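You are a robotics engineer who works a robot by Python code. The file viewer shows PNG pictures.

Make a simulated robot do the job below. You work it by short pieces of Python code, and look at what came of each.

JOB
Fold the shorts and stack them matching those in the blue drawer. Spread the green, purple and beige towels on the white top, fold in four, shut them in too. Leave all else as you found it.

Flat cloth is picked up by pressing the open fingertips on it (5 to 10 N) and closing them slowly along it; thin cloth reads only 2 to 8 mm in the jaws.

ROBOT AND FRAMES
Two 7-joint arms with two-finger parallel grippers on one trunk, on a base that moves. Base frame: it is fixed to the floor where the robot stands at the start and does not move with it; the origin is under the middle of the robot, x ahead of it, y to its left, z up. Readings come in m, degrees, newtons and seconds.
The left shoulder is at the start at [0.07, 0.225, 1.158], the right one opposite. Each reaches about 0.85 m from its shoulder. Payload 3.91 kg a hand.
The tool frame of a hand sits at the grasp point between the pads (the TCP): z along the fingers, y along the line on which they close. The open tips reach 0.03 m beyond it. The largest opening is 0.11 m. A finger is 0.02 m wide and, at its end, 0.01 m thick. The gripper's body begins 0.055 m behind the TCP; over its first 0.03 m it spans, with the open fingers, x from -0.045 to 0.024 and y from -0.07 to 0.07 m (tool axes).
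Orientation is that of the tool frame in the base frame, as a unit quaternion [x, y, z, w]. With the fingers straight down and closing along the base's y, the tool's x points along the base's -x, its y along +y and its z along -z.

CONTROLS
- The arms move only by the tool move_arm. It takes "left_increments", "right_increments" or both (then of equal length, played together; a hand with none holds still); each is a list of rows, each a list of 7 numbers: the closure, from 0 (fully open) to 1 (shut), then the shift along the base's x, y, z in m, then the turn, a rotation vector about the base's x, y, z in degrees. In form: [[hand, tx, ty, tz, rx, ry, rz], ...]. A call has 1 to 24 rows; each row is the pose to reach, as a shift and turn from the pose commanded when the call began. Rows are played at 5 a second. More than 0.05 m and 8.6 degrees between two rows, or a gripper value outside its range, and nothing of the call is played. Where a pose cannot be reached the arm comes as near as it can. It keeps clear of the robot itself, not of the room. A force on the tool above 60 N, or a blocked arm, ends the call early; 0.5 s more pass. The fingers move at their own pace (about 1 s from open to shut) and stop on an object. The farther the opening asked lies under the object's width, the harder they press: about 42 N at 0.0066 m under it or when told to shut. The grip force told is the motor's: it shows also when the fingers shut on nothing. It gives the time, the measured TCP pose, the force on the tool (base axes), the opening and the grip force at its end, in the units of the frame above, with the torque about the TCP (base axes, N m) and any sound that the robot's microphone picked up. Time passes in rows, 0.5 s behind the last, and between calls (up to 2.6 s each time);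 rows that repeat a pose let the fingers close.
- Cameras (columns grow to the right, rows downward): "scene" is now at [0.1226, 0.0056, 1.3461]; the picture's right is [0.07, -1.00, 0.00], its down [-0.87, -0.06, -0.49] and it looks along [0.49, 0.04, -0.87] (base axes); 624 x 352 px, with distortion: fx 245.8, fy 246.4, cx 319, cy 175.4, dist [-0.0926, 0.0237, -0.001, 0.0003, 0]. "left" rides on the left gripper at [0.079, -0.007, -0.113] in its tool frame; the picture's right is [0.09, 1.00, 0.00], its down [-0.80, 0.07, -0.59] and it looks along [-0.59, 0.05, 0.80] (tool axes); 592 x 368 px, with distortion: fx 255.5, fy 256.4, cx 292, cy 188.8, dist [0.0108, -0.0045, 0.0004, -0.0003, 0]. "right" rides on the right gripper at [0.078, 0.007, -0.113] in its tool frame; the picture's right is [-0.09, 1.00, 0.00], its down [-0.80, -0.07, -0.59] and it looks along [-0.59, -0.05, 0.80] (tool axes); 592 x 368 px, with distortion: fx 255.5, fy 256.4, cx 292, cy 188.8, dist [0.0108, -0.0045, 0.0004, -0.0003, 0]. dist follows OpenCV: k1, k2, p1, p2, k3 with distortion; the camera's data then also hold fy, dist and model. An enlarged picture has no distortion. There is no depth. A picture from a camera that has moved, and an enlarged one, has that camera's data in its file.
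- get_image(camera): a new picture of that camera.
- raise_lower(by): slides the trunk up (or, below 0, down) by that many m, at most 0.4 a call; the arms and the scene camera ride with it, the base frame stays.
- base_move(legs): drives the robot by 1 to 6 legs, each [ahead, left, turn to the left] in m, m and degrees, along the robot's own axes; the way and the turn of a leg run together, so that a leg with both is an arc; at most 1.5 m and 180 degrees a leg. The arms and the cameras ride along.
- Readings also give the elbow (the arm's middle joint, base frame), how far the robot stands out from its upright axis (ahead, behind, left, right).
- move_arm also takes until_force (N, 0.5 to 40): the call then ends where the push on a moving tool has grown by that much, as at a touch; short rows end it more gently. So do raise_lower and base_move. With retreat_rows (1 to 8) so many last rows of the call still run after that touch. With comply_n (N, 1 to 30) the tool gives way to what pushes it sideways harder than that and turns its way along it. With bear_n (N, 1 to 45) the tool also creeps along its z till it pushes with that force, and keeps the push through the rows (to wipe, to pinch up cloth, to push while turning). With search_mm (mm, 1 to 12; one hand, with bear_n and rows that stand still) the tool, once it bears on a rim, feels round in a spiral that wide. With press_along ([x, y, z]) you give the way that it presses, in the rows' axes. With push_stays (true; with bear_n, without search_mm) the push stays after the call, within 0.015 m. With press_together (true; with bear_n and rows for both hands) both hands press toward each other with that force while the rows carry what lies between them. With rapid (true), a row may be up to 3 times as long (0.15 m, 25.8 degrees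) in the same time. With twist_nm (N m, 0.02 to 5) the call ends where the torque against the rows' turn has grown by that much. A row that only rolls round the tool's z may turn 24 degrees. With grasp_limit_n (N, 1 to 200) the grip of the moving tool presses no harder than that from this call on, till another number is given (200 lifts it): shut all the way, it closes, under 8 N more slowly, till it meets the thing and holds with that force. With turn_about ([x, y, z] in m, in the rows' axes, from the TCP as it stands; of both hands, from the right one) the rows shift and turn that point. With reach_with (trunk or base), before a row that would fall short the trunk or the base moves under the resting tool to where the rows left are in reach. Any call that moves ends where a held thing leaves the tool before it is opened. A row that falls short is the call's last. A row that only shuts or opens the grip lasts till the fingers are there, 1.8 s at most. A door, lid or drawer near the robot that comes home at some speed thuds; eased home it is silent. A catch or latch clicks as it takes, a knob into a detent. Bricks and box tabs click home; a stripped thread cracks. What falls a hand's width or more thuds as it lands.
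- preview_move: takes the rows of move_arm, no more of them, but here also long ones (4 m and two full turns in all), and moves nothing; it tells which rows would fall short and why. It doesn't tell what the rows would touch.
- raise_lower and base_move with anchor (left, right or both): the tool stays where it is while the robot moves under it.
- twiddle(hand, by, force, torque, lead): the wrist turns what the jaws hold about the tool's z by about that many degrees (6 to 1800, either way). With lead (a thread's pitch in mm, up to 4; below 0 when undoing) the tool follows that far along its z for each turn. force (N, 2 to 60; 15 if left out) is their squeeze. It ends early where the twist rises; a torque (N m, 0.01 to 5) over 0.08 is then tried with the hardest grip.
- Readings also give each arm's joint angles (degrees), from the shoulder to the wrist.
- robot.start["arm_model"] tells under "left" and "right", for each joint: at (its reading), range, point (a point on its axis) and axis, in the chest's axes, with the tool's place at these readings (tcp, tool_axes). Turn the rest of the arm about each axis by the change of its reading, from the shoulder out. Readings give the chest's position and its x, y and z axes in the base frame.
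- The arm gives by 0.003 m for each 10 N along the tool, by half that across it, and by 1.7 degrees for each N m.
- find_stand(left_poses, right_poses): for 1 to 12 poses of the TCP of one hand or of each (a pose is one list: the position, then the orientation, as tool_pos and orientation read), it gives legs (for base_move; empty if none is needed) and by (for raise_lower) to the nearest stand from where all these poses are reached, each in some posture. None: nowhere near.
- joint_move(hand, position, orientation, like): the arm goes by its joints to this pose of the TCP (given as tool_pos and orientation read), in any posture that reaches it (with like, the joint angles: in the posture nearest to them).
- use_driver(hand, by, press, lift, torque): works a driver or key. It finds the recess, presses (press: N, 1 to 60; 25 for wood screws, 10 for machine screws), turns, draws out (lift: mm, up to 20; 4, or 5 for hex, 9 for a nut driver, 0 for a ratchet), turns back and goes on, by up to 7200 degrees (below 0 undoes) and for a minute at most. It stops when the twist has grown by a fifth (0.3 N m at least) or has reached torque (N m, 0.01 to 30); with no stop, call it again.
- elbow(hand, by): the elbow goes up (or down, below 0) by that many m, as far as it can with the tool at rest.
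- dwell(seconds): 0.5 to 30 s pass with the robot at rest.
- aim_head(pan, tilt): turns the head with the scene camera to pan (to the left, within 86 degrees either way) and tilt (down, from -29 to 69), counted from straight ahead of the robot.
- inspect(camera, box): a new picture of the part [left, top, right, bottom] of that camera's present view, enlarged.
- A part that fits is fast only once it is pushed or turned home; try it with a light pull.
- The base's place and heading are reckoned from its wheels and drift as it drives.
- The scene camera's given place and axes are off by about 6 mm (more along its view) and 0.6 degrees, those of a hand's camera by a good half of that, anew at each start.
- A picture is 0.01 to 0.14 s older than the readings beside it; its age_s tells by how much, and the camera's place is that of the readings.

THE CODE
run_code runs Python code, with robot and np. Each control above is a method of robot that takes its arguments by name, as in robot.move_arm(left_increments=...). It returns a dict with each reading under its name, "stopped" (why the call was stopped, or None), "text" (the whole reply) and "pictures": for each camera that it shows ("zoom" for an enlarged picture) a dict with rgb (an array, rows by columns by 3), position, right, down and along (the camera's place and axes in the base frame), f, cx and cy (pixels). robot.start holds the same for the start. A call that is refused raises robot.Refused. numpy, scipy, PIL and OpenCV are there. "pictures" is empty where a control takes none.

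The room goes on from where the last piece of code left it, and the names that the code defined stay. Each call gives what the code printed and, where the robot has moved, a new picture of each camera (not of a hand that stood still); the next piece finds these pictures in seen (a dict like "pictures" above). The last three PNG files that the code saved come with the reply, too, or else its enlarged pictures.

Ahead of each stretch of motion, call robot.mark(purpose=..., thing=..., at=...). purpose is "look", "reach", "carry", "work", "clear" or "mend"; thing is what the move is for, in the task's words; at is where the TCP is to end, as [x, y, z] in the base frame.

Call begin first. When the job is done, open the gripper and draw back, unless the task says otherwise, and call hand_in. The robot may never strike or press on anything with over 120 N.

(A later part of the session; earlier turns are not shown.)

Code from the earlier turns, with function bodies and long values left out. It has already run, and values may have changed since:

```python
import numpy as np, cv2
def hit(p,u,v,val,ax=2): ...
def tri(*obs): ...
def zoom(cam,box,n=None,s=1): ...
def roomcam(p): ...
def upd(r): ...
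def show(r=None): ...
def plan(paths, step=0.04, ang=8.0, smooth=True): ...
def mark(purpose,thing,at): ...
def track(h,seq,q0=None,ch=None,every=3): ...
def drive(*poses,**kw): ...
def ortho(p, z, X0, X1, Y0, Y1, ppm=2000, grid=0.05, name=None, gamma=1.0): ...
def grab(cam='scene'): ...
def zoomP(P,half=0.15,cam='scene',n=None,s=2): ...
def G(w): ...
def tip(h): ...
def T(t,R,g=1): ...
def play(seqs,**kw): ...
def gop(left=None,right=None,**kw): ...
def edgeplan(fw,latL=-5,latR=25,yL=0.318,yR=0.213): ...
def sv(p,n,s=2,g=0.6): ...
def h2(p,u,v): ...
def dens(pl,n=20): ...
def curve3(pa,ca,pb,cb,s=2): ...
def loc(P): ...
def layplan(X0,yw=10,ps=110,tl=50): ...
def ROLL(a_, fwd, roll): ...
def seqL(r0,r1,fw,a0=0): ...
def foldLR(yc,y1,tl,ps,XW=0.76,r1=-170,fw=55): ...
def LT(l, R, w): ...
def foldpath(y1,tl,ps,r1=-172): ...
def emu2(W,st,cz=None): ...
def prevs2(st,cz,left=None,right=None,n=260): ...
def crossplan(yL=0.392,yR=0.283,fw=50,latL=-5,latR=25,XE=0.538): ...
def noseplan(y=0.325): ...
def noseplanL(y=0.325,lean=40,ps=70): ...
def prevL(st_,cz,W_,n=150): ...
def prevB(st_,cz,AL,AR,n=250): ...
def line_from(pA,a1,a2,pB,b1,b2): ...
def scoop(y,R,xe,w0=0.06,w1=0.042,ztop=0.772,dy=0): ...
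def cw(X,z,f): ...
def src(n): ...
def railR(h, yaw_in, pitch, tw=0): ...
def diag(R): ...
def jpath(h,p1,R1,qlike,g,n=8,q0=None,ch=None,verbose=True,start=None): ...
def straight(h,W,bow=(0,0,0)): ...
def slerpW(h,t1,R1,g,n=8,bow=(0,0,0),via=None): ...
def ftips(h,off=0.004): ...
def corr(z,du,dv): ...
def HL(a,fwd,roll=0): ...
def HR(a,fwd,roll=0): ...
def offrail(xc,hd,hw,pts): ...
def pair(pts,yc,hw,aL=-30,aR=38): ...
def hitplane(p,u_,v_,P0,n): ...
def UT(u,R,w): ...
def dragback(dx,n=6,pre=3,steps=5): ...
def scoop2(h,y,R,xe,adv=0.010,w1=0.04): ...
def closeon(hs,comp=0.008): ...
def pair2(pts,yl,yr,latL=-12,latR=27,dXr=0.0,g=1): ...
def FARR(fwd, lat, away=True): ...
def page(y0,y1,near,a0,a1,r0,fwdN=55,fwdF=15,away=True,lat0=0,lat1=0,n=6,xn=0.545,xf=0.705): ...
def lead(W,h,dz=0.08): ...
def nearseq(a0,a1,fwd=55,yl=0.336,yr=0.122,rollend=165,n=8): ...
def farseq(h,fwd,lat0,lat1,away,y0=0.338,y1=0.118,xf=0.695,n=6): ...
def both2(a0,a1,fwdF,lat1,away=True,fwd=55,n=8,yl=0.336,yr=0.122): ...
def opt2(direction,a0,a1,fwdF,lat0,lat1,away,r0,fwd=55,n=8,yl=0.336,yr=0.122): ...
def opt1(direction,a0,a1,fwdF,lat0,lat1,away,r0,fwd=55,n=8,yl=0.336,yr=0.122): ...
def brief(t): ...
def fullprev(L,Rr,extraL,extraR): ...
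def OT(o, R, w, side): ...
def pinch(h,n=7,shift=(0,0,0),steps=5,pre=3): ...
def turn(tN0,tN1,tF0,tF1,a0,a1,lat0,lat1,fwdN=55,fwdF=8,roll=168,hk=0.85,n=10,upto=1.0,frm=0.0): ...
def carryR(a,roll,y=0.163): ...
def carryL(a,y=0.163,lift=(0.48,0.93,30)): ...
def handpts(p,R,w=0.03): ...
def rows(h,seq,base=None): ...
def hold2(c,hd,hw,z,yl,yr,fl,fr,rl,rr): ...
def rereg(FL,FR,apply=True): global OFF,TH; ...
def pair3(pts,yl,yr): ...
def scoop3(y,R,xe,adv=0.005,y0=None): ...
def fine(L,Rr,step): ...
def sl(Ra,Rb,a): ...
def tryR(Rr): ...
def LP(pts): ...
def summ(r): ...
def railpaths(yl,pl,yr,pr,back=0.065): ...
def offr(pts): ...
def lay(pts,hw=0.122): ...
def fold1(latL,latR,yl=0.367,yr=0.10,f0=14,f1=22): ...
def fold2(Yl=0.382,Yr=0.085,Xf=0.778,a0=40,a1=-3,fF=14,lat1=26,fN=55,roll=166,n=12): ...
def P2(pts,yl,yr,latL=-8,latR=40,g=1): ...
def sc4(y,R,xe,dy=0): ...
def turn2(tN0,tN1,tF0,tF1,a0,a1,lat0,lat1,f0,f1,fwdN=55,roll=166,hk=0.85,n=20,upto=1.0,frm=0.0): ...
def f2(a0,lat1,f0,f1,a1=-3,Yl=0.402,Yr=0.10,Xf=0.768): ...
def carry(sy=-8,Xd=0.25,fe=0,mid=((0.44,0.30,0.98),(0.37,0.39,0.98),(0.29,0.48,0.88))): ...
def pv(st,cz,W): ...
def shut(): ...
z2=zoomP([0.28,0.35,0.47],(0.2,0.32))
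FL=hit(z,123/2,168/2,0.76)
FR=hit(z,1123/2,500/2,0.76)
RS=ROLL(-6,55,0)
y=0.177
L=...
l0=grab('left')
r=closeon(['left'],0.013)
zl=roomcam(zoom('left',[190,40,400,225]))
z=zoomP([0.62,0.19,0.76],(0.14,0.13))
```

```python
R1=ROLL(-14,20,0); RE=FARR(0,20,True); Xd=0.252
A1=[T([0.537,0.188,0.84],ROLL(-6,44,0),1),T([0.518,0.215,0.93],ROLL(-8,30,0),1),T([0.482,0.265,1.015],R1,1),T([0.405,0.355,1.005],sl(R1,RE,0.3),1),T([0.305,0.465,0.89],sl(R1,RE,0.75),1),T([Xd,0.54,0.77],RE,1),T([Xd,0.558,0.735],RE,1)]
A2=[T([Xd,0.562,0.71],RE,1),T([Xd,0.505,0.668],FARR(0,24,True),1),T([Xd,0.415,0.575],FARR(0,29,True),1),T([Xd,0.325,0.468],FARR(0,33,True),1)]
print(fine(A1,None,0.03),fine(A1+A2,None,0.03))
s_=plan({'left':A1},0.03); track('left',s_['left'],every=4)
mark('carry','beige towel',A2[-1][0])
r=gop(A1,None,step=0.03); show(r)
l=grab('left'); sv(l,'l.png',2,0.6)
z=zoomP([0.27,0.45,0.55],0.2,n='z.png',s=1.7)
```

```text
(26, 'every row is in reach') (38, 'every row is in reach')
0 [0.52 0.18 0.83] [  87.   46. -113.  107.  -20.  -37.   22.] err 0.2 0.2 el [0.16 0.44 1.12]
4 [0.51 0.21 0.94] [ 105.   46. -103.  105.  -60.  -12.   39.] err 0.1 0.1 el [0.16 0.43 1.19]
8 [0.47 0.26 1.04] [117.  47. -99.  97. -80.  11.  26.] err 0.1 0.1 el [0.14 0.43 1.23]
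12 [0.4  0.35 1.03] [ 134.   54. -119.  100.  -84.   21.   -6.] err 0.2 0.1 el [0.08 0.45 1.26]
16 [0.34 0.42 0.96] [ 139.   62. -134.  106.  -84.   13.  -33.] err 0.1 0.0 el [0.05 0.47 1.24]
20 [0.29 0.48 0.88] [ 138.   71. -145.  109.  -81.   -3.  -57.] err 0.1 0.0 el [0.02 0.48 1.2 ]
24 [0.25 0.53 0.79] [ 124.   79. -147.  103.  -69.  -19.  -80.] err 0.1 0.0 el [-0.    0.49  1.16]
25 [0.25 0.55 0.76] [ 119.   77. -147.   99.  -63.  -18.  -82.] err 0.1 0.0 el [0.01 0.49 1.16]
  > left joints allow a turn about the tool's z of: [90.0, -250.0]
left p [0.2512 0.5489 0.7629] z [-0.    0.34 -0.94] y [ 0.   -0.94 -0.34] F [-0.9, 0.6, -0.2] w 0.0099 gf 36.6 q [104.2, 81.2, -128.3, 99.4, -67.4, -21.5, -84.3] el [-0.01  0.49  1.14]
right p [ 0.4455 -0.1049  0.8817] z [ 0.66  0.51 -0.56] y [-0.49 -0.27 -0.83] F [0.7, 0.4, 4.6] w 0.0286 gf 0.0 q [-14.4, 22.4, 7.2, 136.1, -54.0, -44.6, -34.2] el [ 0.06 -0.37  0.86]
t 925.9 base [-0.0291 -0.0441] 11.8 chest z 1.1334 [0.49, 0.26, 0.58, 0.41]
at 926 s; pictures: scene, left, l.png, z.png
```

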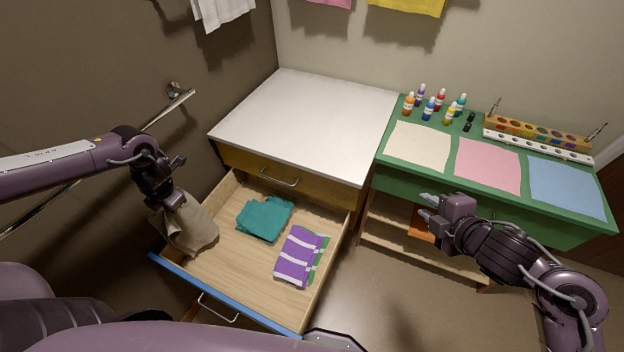

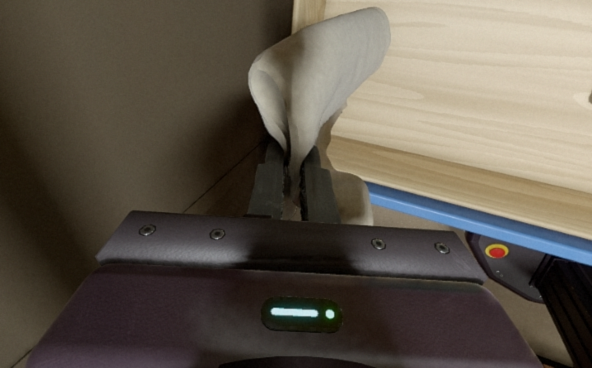

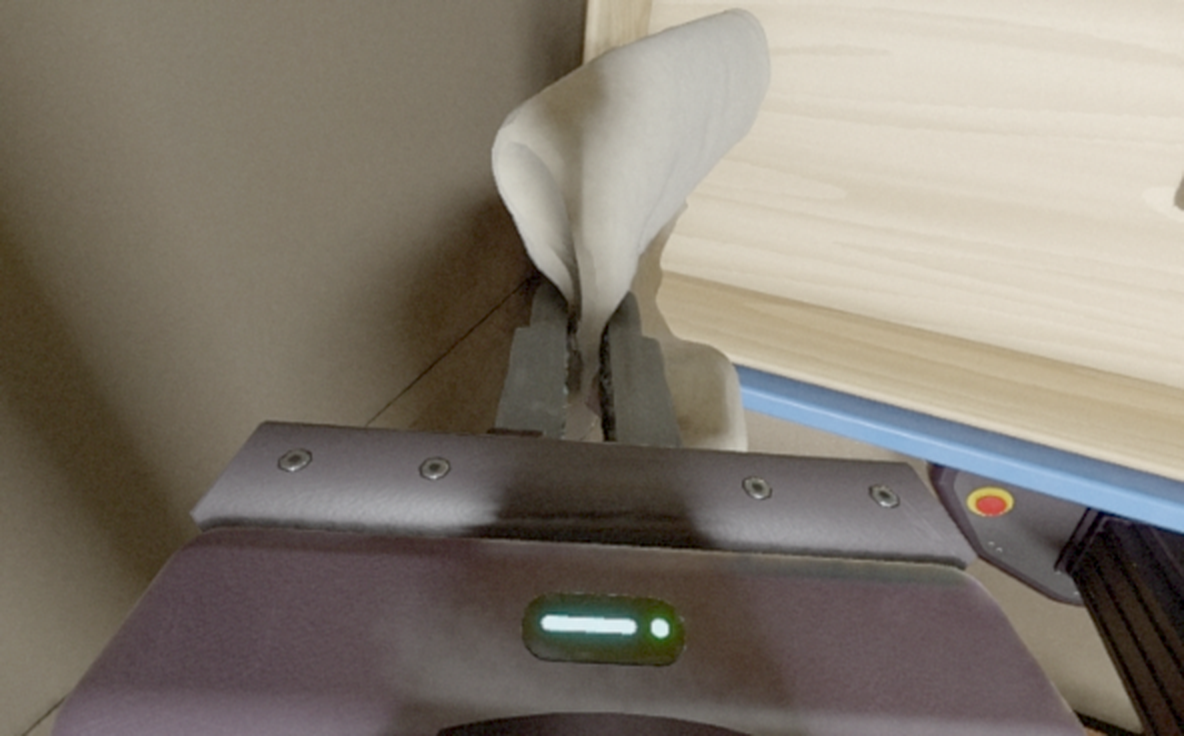

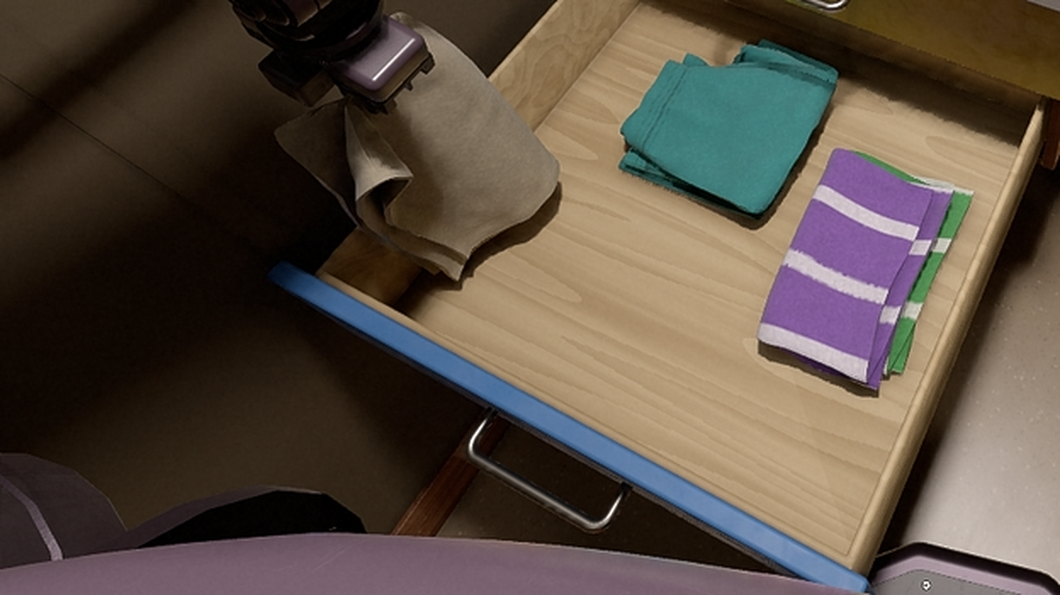

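```python
s=1.7
X_,e=tri((z,558/s,180/s),(l,745/2,15/2)); print('spine bottom',X_.round(3),np.round(e,4))
for zz in(0.46,0.475,0.49): print(zz,hit(z,457/s,281/s,zz).round(3),hit(z,558/s,180/s,zz).round(3),hit(z,467/s,255/s,zz).round(3))
print('wall foot',hit(l,648/2,20/2,0.44).round(3),hit(z,600/s,70/s,0.44).round(3),'wall top',hit(l,592/2,20/2,0.575).round(3))
z3=zoomP([0.23,0.55,0.60],(0.13,0.13),n='z.png',s=1.8)
```

```text
spine bottom [0.335 0.555 0.44 ] [0.0047 0.0047]
0.46 [0.206 0.561 0.46 ] [0.333 0.54  0.46 ] [0.23  0.571 0.46 ]
0.475 [0.204 0.551 0.475] [0.329 0.531 0.475] [0.228 0.561 0.475]
0.49 [0.202 0.542 0.49 ] [0.325 0.522 0.49 ] [0.226 0.551 0.49 ]
wall foot [0.321 0.623 0.44 ] [0.473 0.599 0.44 ] wall top [0.321 0.619 0.575]
at 929 s; pictures: z.png
```

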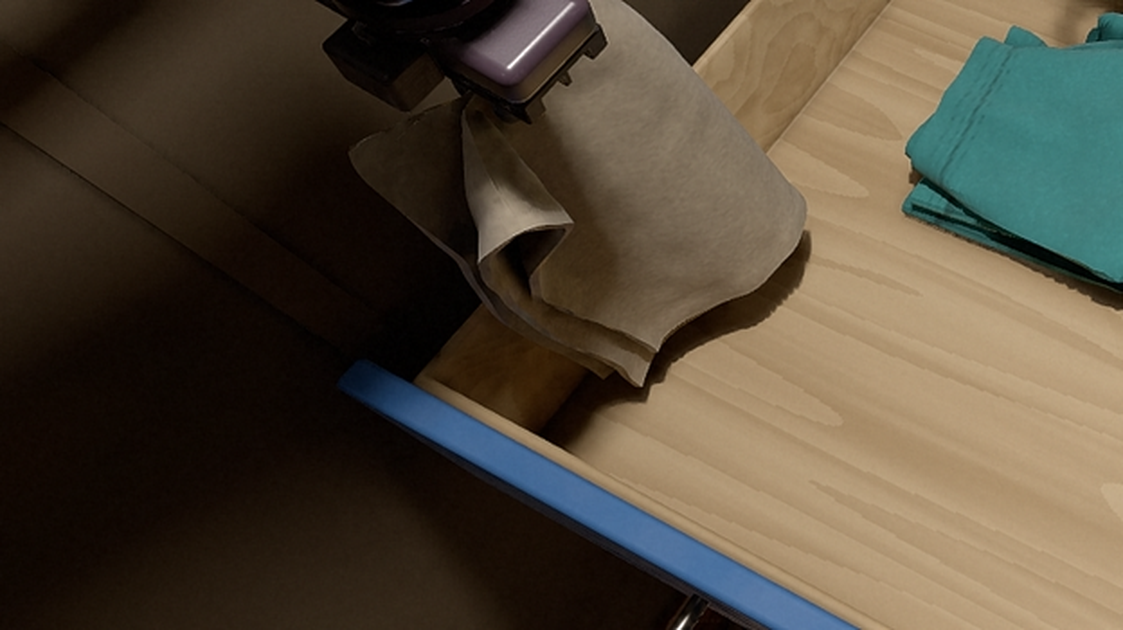

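```python
Xd=0.25
A2=[T([Xd,0.58,0.725],RE,1),T([Xd,0.565,0.708],FARR(0,22,True),1),T([Xd,0.505,0.667],FARR(0,26,True),1),T([Xd,0.41,0.588],FARR(0,32,True),1),T([Xd,0.327,0.52],FARR(0,38,True),1)]
print(fine(A2,None,0.022))
r=gop(A2,None,step=0.022); show(r)
l=grab('left'); sv(l,'l.png',2,0.6)
z=zoomP([0.26,0.42,0.47],(0.14,0.22),n='z.png',s=1.8)
ortho(z,0.455,0.12,0.44,0.20,0.66,ppm=2200,name='o.png',gamma=0.7);
```

```text
(17, 'every row is in reach')
  > left joints allow a turn about the tool's z of: [150.0, -360.0]
left p [0.2502 0.3089 0.544 ] z [ 0.    0.62 -0.79] y [-0.   -0.79 -0.62] F [-0.7, 1.6, 1.0] w 0.0099 gf 36.5 q [54.3, 24.8, -118.0, 75.5, -74.0, -48.1, -32.5] el [0.19 0.34 0.96]
right p [ 0.4455 -0.1061  0.8815] z [ 0.66  0.51 -0.56] y [-0.49 -0.27 -0.83] F [1.6, 1.0, 3.7] w 0.0286 gf 0.0 q [-14.5, 22.5, 7.1, 136.2, -53.8, -44.7, -34.3] el [ 0.06 -0.37  0.86]
t 932.9 base [-0.0291 -0.0441] 11.8 chest z 1.1336 [0.49, 0.26, 0.42, 0.41]
at 933 s; pictures: scene, left, l.png, z.png, o.png
```

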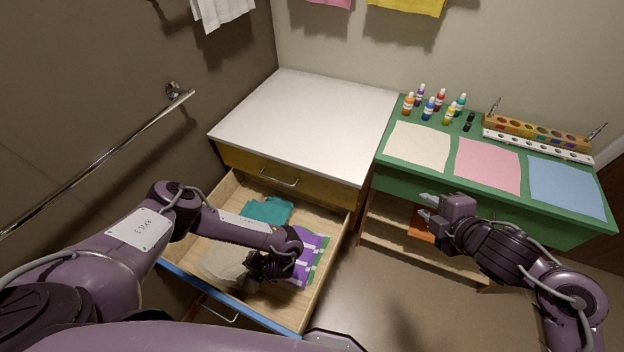

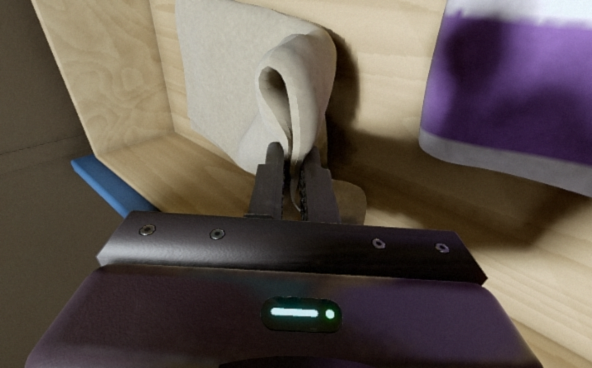

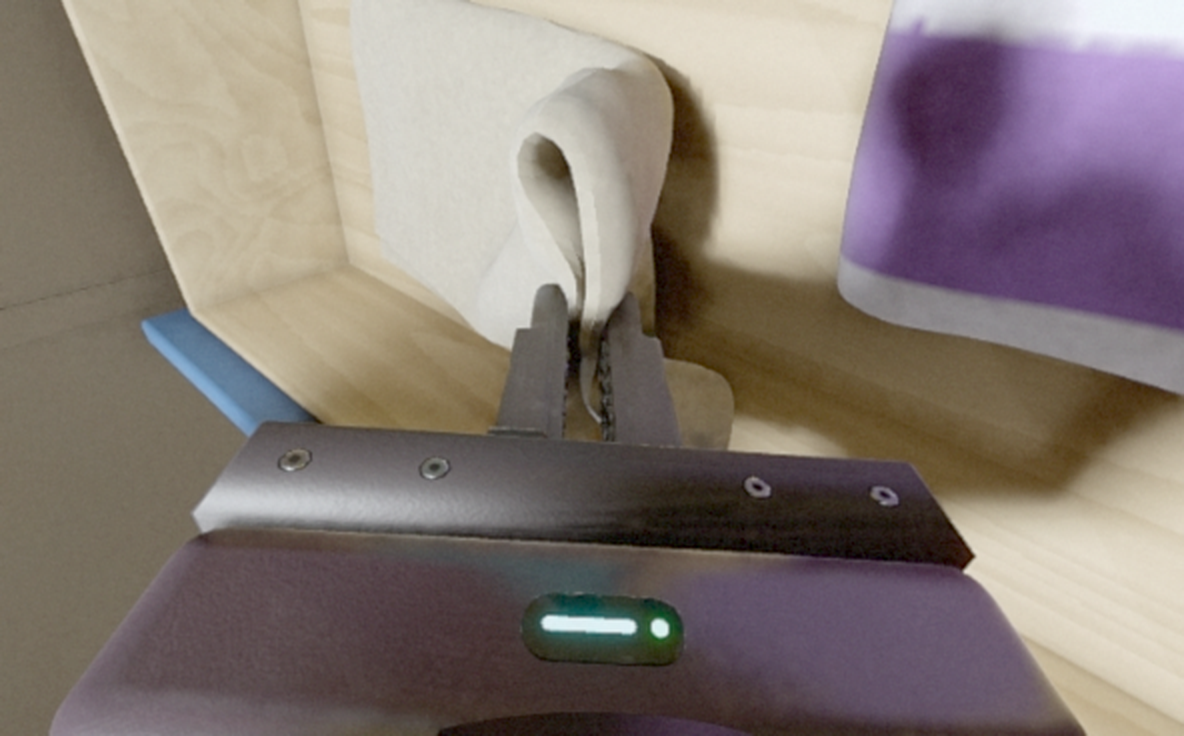

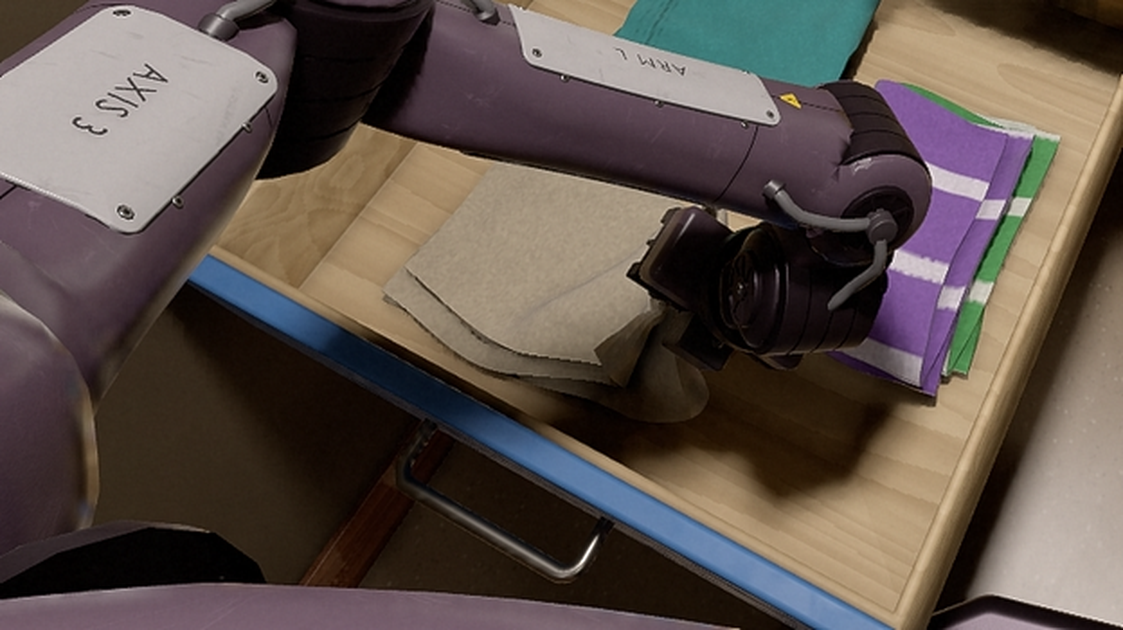

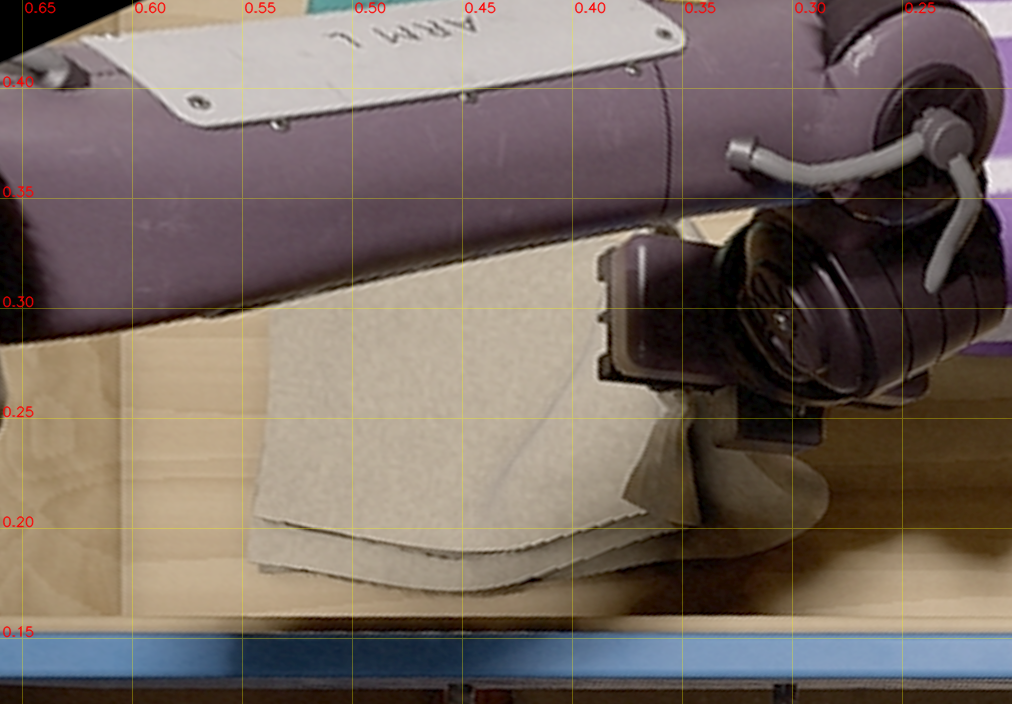

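```python
RE2=FARR(0,42,True)
A3=[T([0.249,0.298,0.506],FARR(0,41,True),1),T([0.247,0.283,0.489],RE2,1),T([0.246,0.292,0.475],RE2,1),T([0.245,0.318,0.469],RE2,1)]
for w in A3:
    P=handpts(*w[:2],0.012); Q=P[(P[:,0]>0.26)&(P[:,1]<0.28)]; print(Q[np.argmin(Q[:,2])].round(3))
print(fine(A3,None,0.012))
r=gop(A3,None,step=0.012); show(r)
l=grab('left'); sv(l,'l.png',2,0.6)
z=zoomP([0.26,0.42,0.47],(0.14,0.22)); sv(z,'z.png',1.8,0.7)
ortho(z,0.455,0.12,0.44,0.20,0.66,ppm=2200,name='o.png',gamma=0.7);
```

```text
[0.273 0.189 0.524]
[0.271 0.174 0.505]
[0.27  0.183 0.491]
[0.269 0.209 0.485]
(9, 'every row is in reach')
  > left joints allow a turn about the tool's z of: [150.0, -360.0]
left p [0.2448 0.2979 0.4917] z [ 0.    0.67 -0.74] y [-0.   -0.74 -0.67] F [-1.9, 0.8, 0.9] w 0.0099 gf 36.3 q [46.9, 14.7, -120.7, 57.9, -68.4, -47.7, -36.1] el [0.18 0.29 0.92]
right p [ 0.4455 -0.1063  0.8815] z [ 0.66  0.51 -0.56] y [-0.49 -0.27 -0.83] F [1.6, 0.8, 3.7] w 0.0286 gf 0.1 q [-14.5, 22.5, 7.1, 136.1, -53.8, -44.6, -34.3] el [ 0.06 -0.37  0.86]
t 935.3 base [-0.0291 -0.0441] 11.8 chest z 1.1336 [0.49, 0.26, 0.36, 0.41]
at 935 s; pictures: scene, left, l.png, z.png, o.png
```

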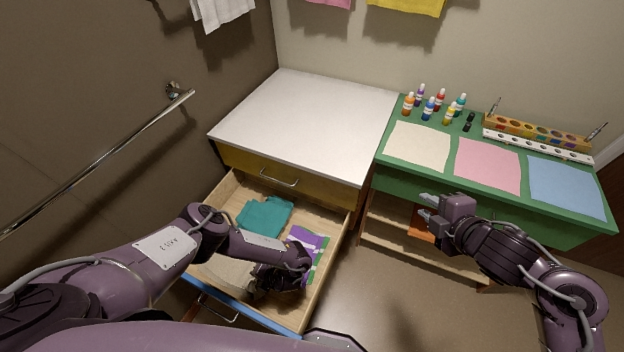

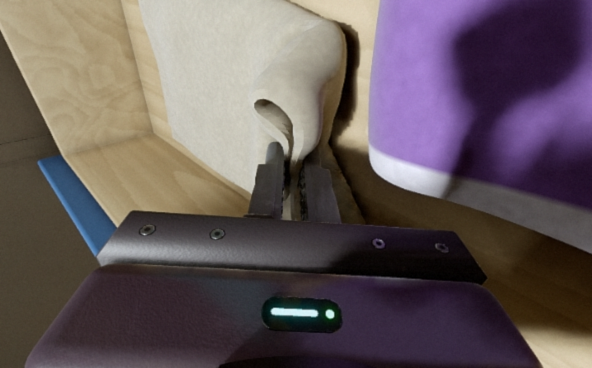

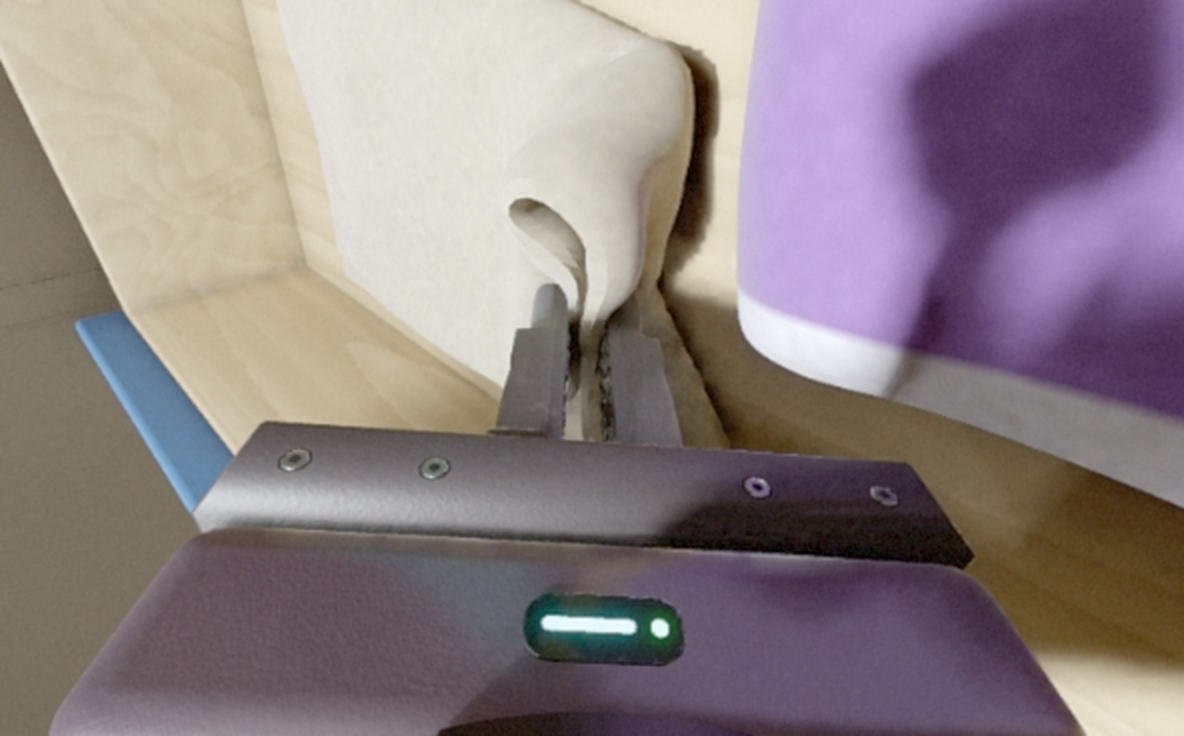

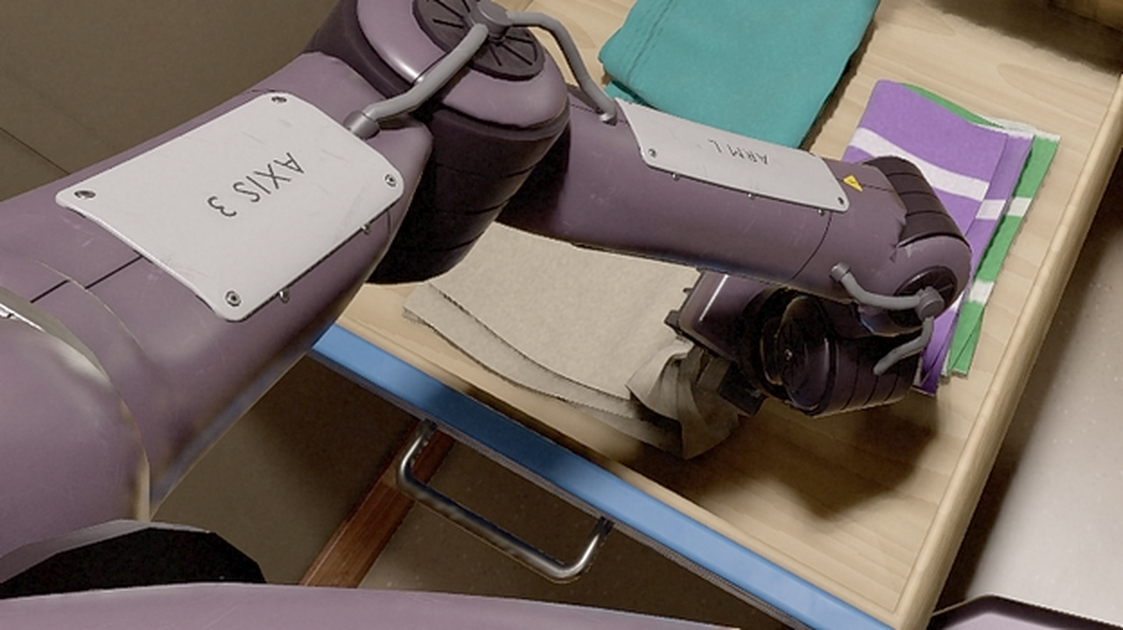

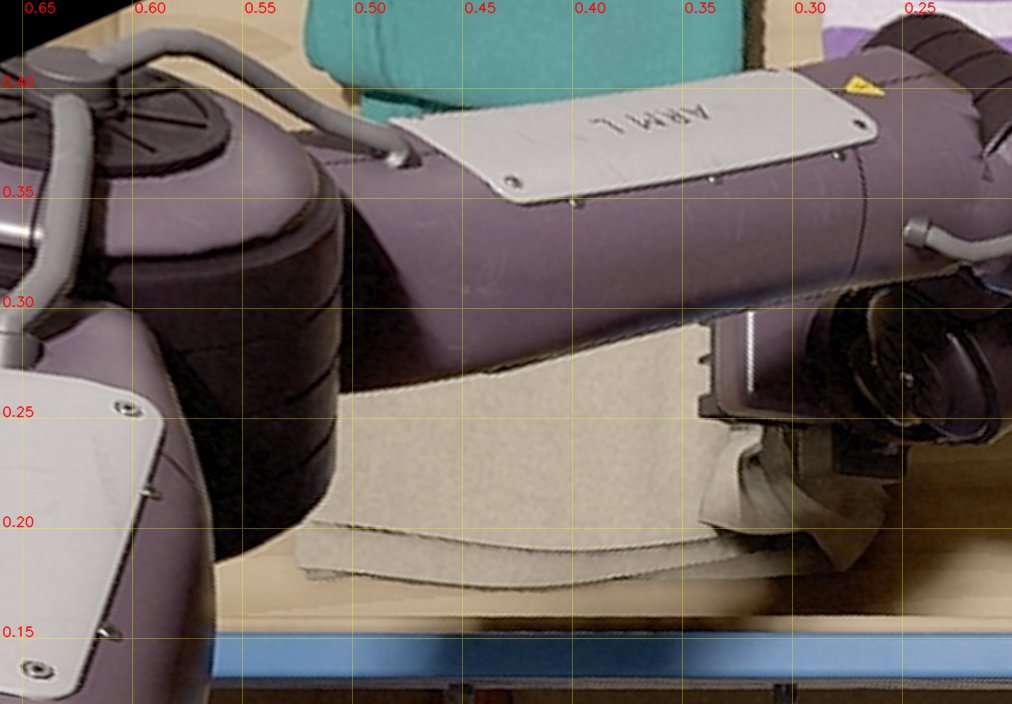

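```python
Xd=0.246
B1=[T([Xd,0.335,0.52],FARR(0,38,True),1),T([Xd,0.42,0.605],FARR(0,31,True),1),T([Xd,0.50,0.70],FARR(0,24,True),1),T([Xd,0.555,0.742],FARR(0,21,True),1),T([Xd,0.587,0.732],RE,1)]
print(fine(B1,None,0.03))
P=np.vstack([handpts(*B1[-1][:2],0.012),B1[-1][0]-B1[-1][1][:,2]*0.25+[0,0.06,0]]); print(np.hypot(P[:,1]-0.585,P[:,2]-0.965).min(),P[:,1].max())
mark('mend','beige towel',T([Xd,0.316,0.469],RE2)[0])
r=gop(B1,None,step=0.03); show(r)
l=grab('left'); sv(l,'l.png',2,0.6)
z=zoomP([0.24,0.55,0.58],(0.15,0.15)); sv(z,'z.png',1.8,0.6)
```

```text
(14, 'every row is in reach')
0.0382362902789352 0.6237067712723318
  > left joints allow a turn about the tool's z of: [80.0, -260.0]
left p [0.2457 0.5782 0.7605] z [-0.    0.34 -0.94] y [-0.   -0.94 -0.34] F [-1.0, -1.0, 0.2] w 0.0098 gf 36.9 q [90.0, 83.4, -112.9, 94.5, -66.8, -22.1, -91.2] el [-0.02  0.49  1.13]
right p [ 0.4454 -0.1055  0.8817] z [ 0.66  0.51 -0.56] y [-0.49 -0.27 -0.83] F [3.4, 1.8, 2.0] w 0.0286 gf 0.0 q [-14.5, 22.5, 7.2, 136.1, -53.7, -44.5, -34.4] el [ 0.06 -0.37  0.86]
t 938.6 base [-0.0291 -0.0441] 11.8 chest z 1.134 [0.49, 0.26, 0.59, 0.41]
at 939 s; pictures: scene, left, l.png, z.png
```

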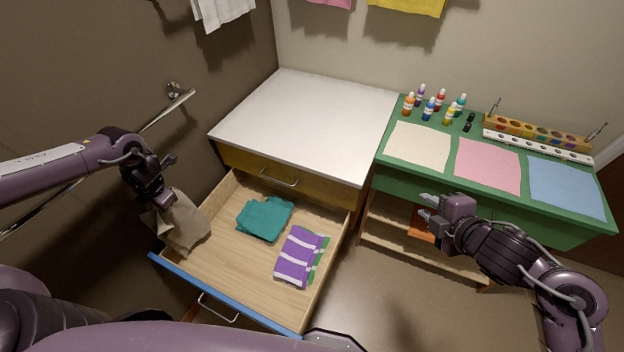

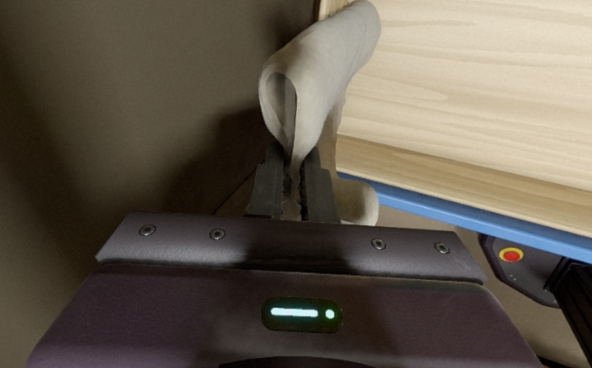

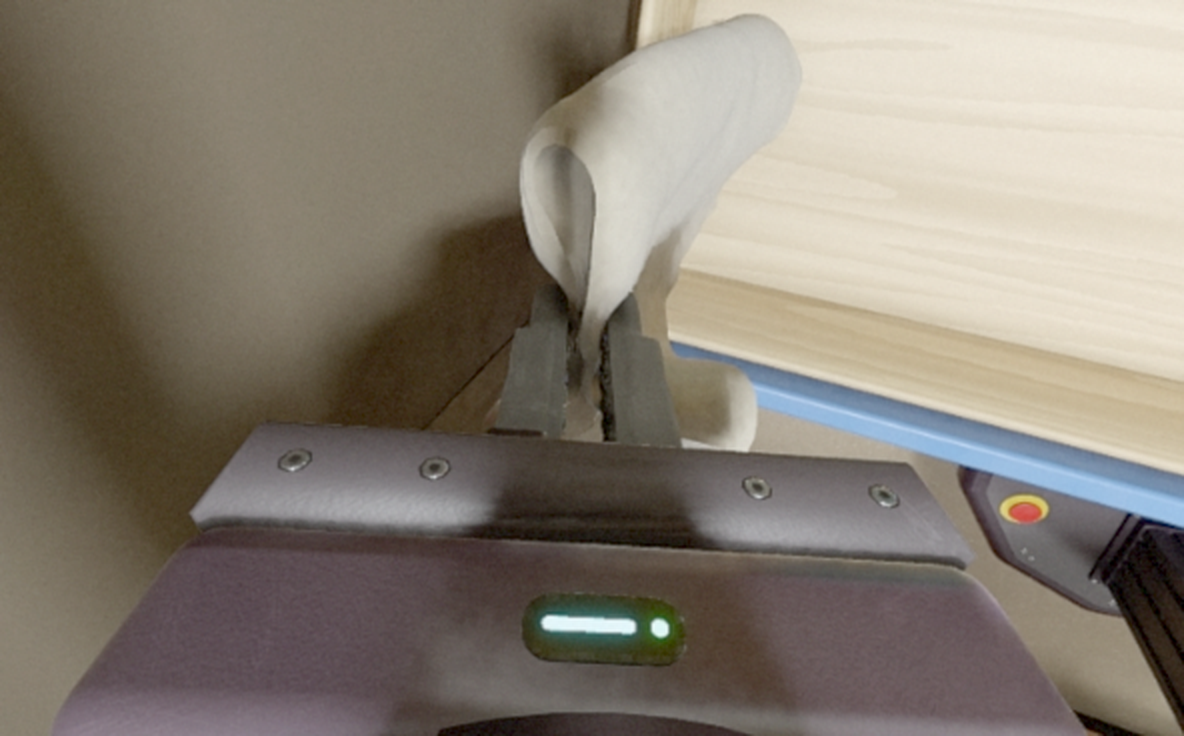

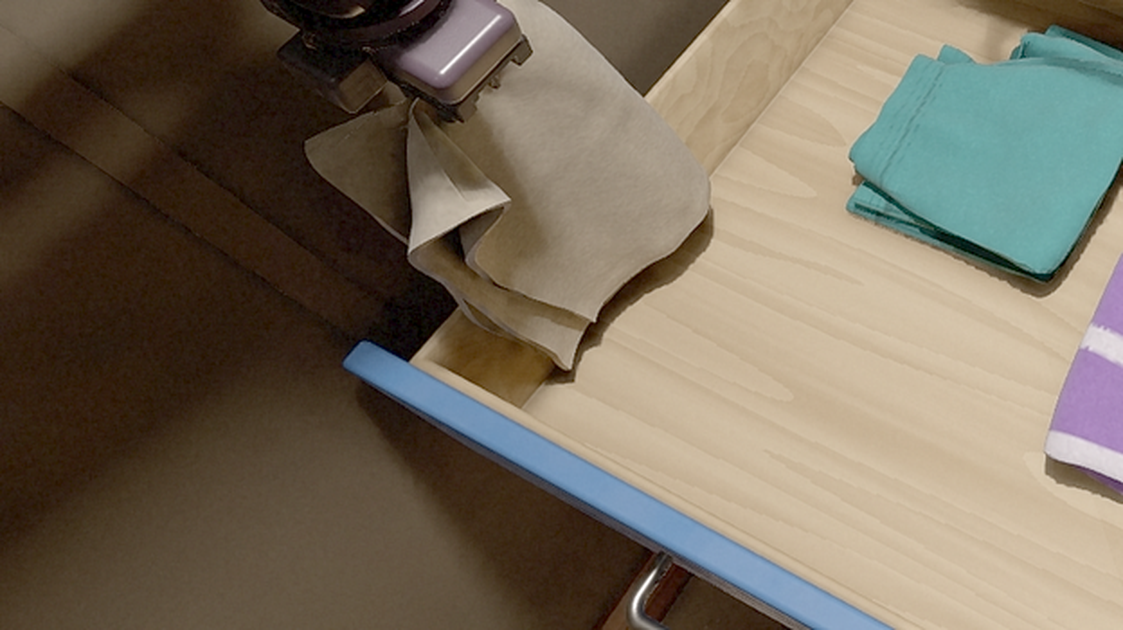

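```python
B2=[T([Xd,0.584,0.718],RE,1),T([Xd,0.563,0.700],FARR(0,22,True),1),T([Xd,0.518,0.661],FARR(0,26,True),1),T([Xd,0.443,0.586],FARR(0,32,True),1),T([Xd,0.372,0.518],FARR(0,38,True),1),T([Xd,0.328,0.478],RE2,1),T([Xd,0.314,0.470],RE2,1)]
print(fine(B2,None,0.022))
r=gop(B2,None,step=0.022); show(r)
l=grab('left'); sv(l,'l.png',2,0.6)
z=zoomP([0.26,0.42,0.47],(0.14,0.22)); sv(z,'z.png',1.8,0.7)
ortho(z,0.455,0.12,0.44,0.20,0.66,ppm=2200,name='o.png',gamma=0.7);
```

```text
(18, 'every row is in reach')
  > left joints allow a turn about the tool's z of: [150.0, -360.0]
left p [0.2459 0.2937 0.4921] z [-0.    0.67 -0.74] y [ 0.   -0.74 -0.67] F [-1.5, 1.8, 0.5] w 0.0098 gf 36.5 q [46.0, 14.6, -118.5, 57.2, -69.0, -49.0, -36.8] el [0.18 0.29 0.92]
right p [ 0.4456 -0.1065  0.8815] z [ 0.66  0.51 -0.56] y [-0.49 -0.27 -0.83] F [2.3, 1.8, 2.0] w 0.0286 gf 0.0 q [-14.5, 22.5, 7.1, 136.2, -53.7, -44.7, -34.3] el [ 0.06 -0.37  0.86]
t 945.9 base [-0.0291 -0.0441] 11.8 chest z 1.1337 [0.49, 0.26, 0.36, 0.41]
at 946 s; pictures: scene, left, l.png, z.png, o.png
```

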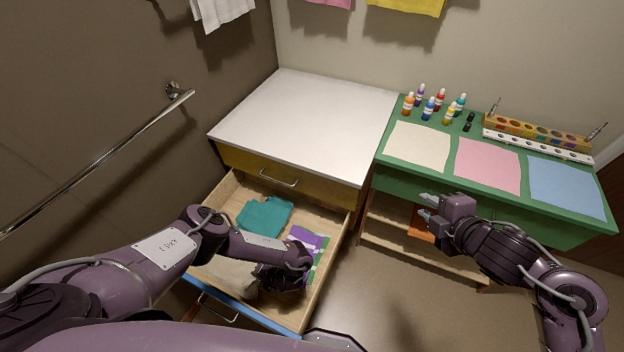

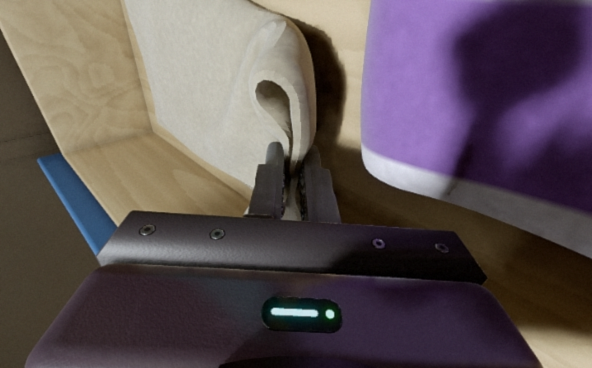

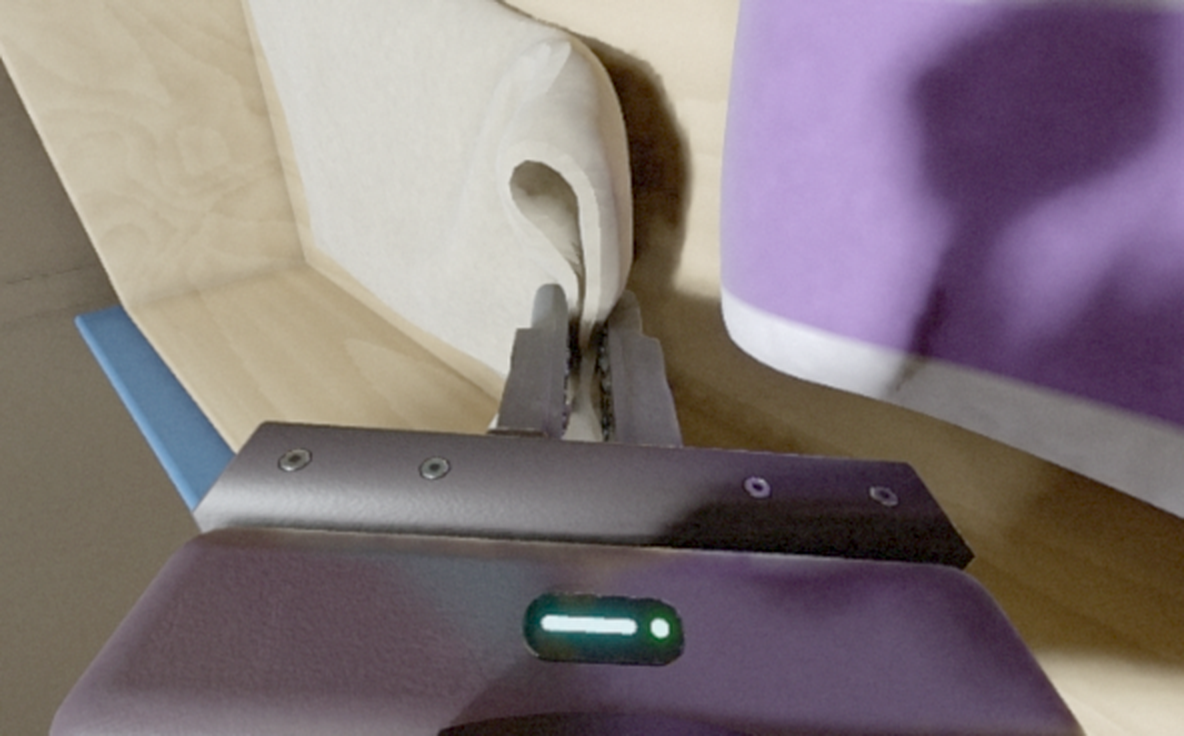

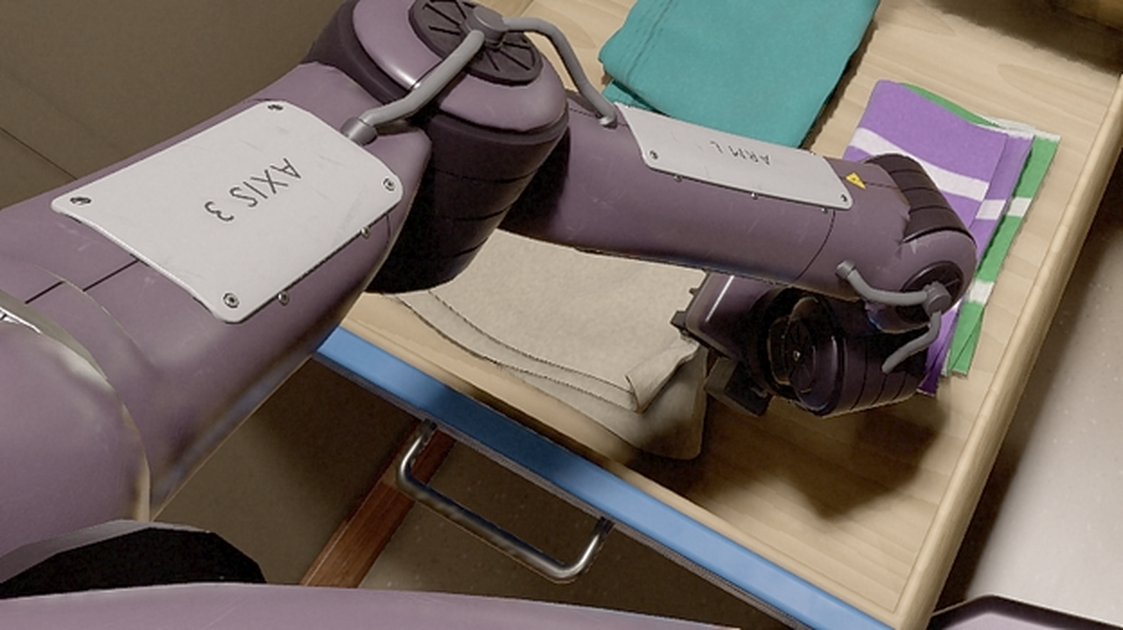

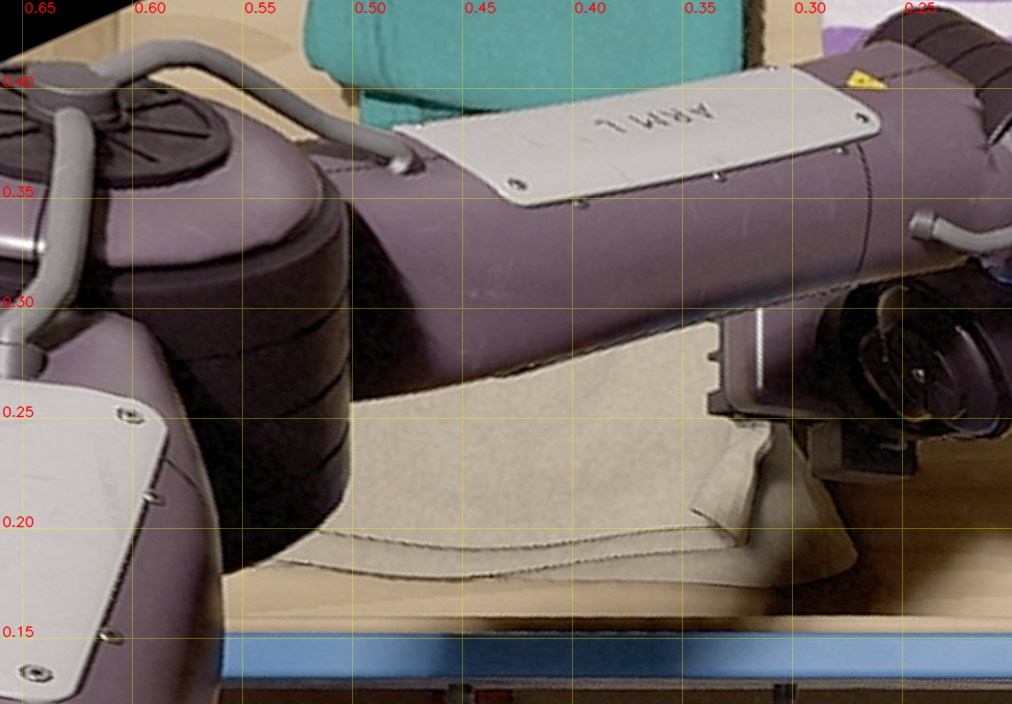

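```python
t0=tip('left')
W=[T(t0+[0,0,0.001],RE2,G(0.02)),T(t0+[0,-0.002,0.002],RE2,G(0.028)),T(t0+[0,-0.004,0.002],RE2,G(0.028)),T(t0+[-0.002,-0.016,0.003],FARR(0,41,True),G(0.028)),T(t0+[-0.004,-0.032,0.005],FARR(0,39,True),G(0.028)),T(t0+[-0.005,-0.048,0.010],FARR(0,37,True),G(0.028)),T(t0+[-0.006,-0.062,0.025],FARR(0,34,True),G(0.03)),T(t0+[-0.006,-0.068,0.055],FARR(0,31,True),G(0.035))]
t=robot.preview_move(left_increments=rows('left',W))['text']; print(t[:200])
for w in W[2:]:
    P=handpts(*w[:2],0.028); Q=P[(P[:,2]<0.60)]; print(Q[:,1].min().round(3),Q[:,0].min().round(3),P[(P[:,0]>0.262)][:,2].min().round(3))
mark('clear','beige towel',W[-1][0])
if 'every' in t: r=play({'left':W}); show(r)
l=grab('left'); sv(l,'l.png',2,0.6)
z=zoomP([0.26,0.42,0.47],(0.14,0.22)); sv(z,'z.png',1.8,0.7)
```

```text
every row is in reach
0.143 0.201 0.488
0.133 0.199 0.491
0.141 0.197 0.497
0.128 0.196 0.506
0.118 0.195 0.526
0.127 0.195 0.562
  > left joints allow a turn about the tool's z of: [160.0, -360.0]
left p [0.2399 0.2309 0.55  ] z [ 0.    0.52 -0.86] y [-0.   -0.86 -0.52] F [-0.5, 1.9, 0.9] w 0.0348 gf 0.1 q [51.2, 21.4, -111.7, 79.9, -78.7, -48.8, -27.4] el [0.19 0.33 0.95]
right p [ 0.4456 -0.1063  0.8815] z [ 0.66  0.51 -0.56] y [-0.49 -0.27 -0.83] F [1.8, 1.8, 2.5] w 0.0286 gf 0.0 q [-14.5, 22.5, 7.1, 136.1, -53.7, -44.7, -34.3] el [ 0.06 -0.37  0.86]
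t 948.9 base [-0.0291 -0.0441] 11.8 chest z 1.1337 [0.49, 0.26, 0.4, 0.41]
at 949 s; pictures: scene, left, l.png, z.png
```

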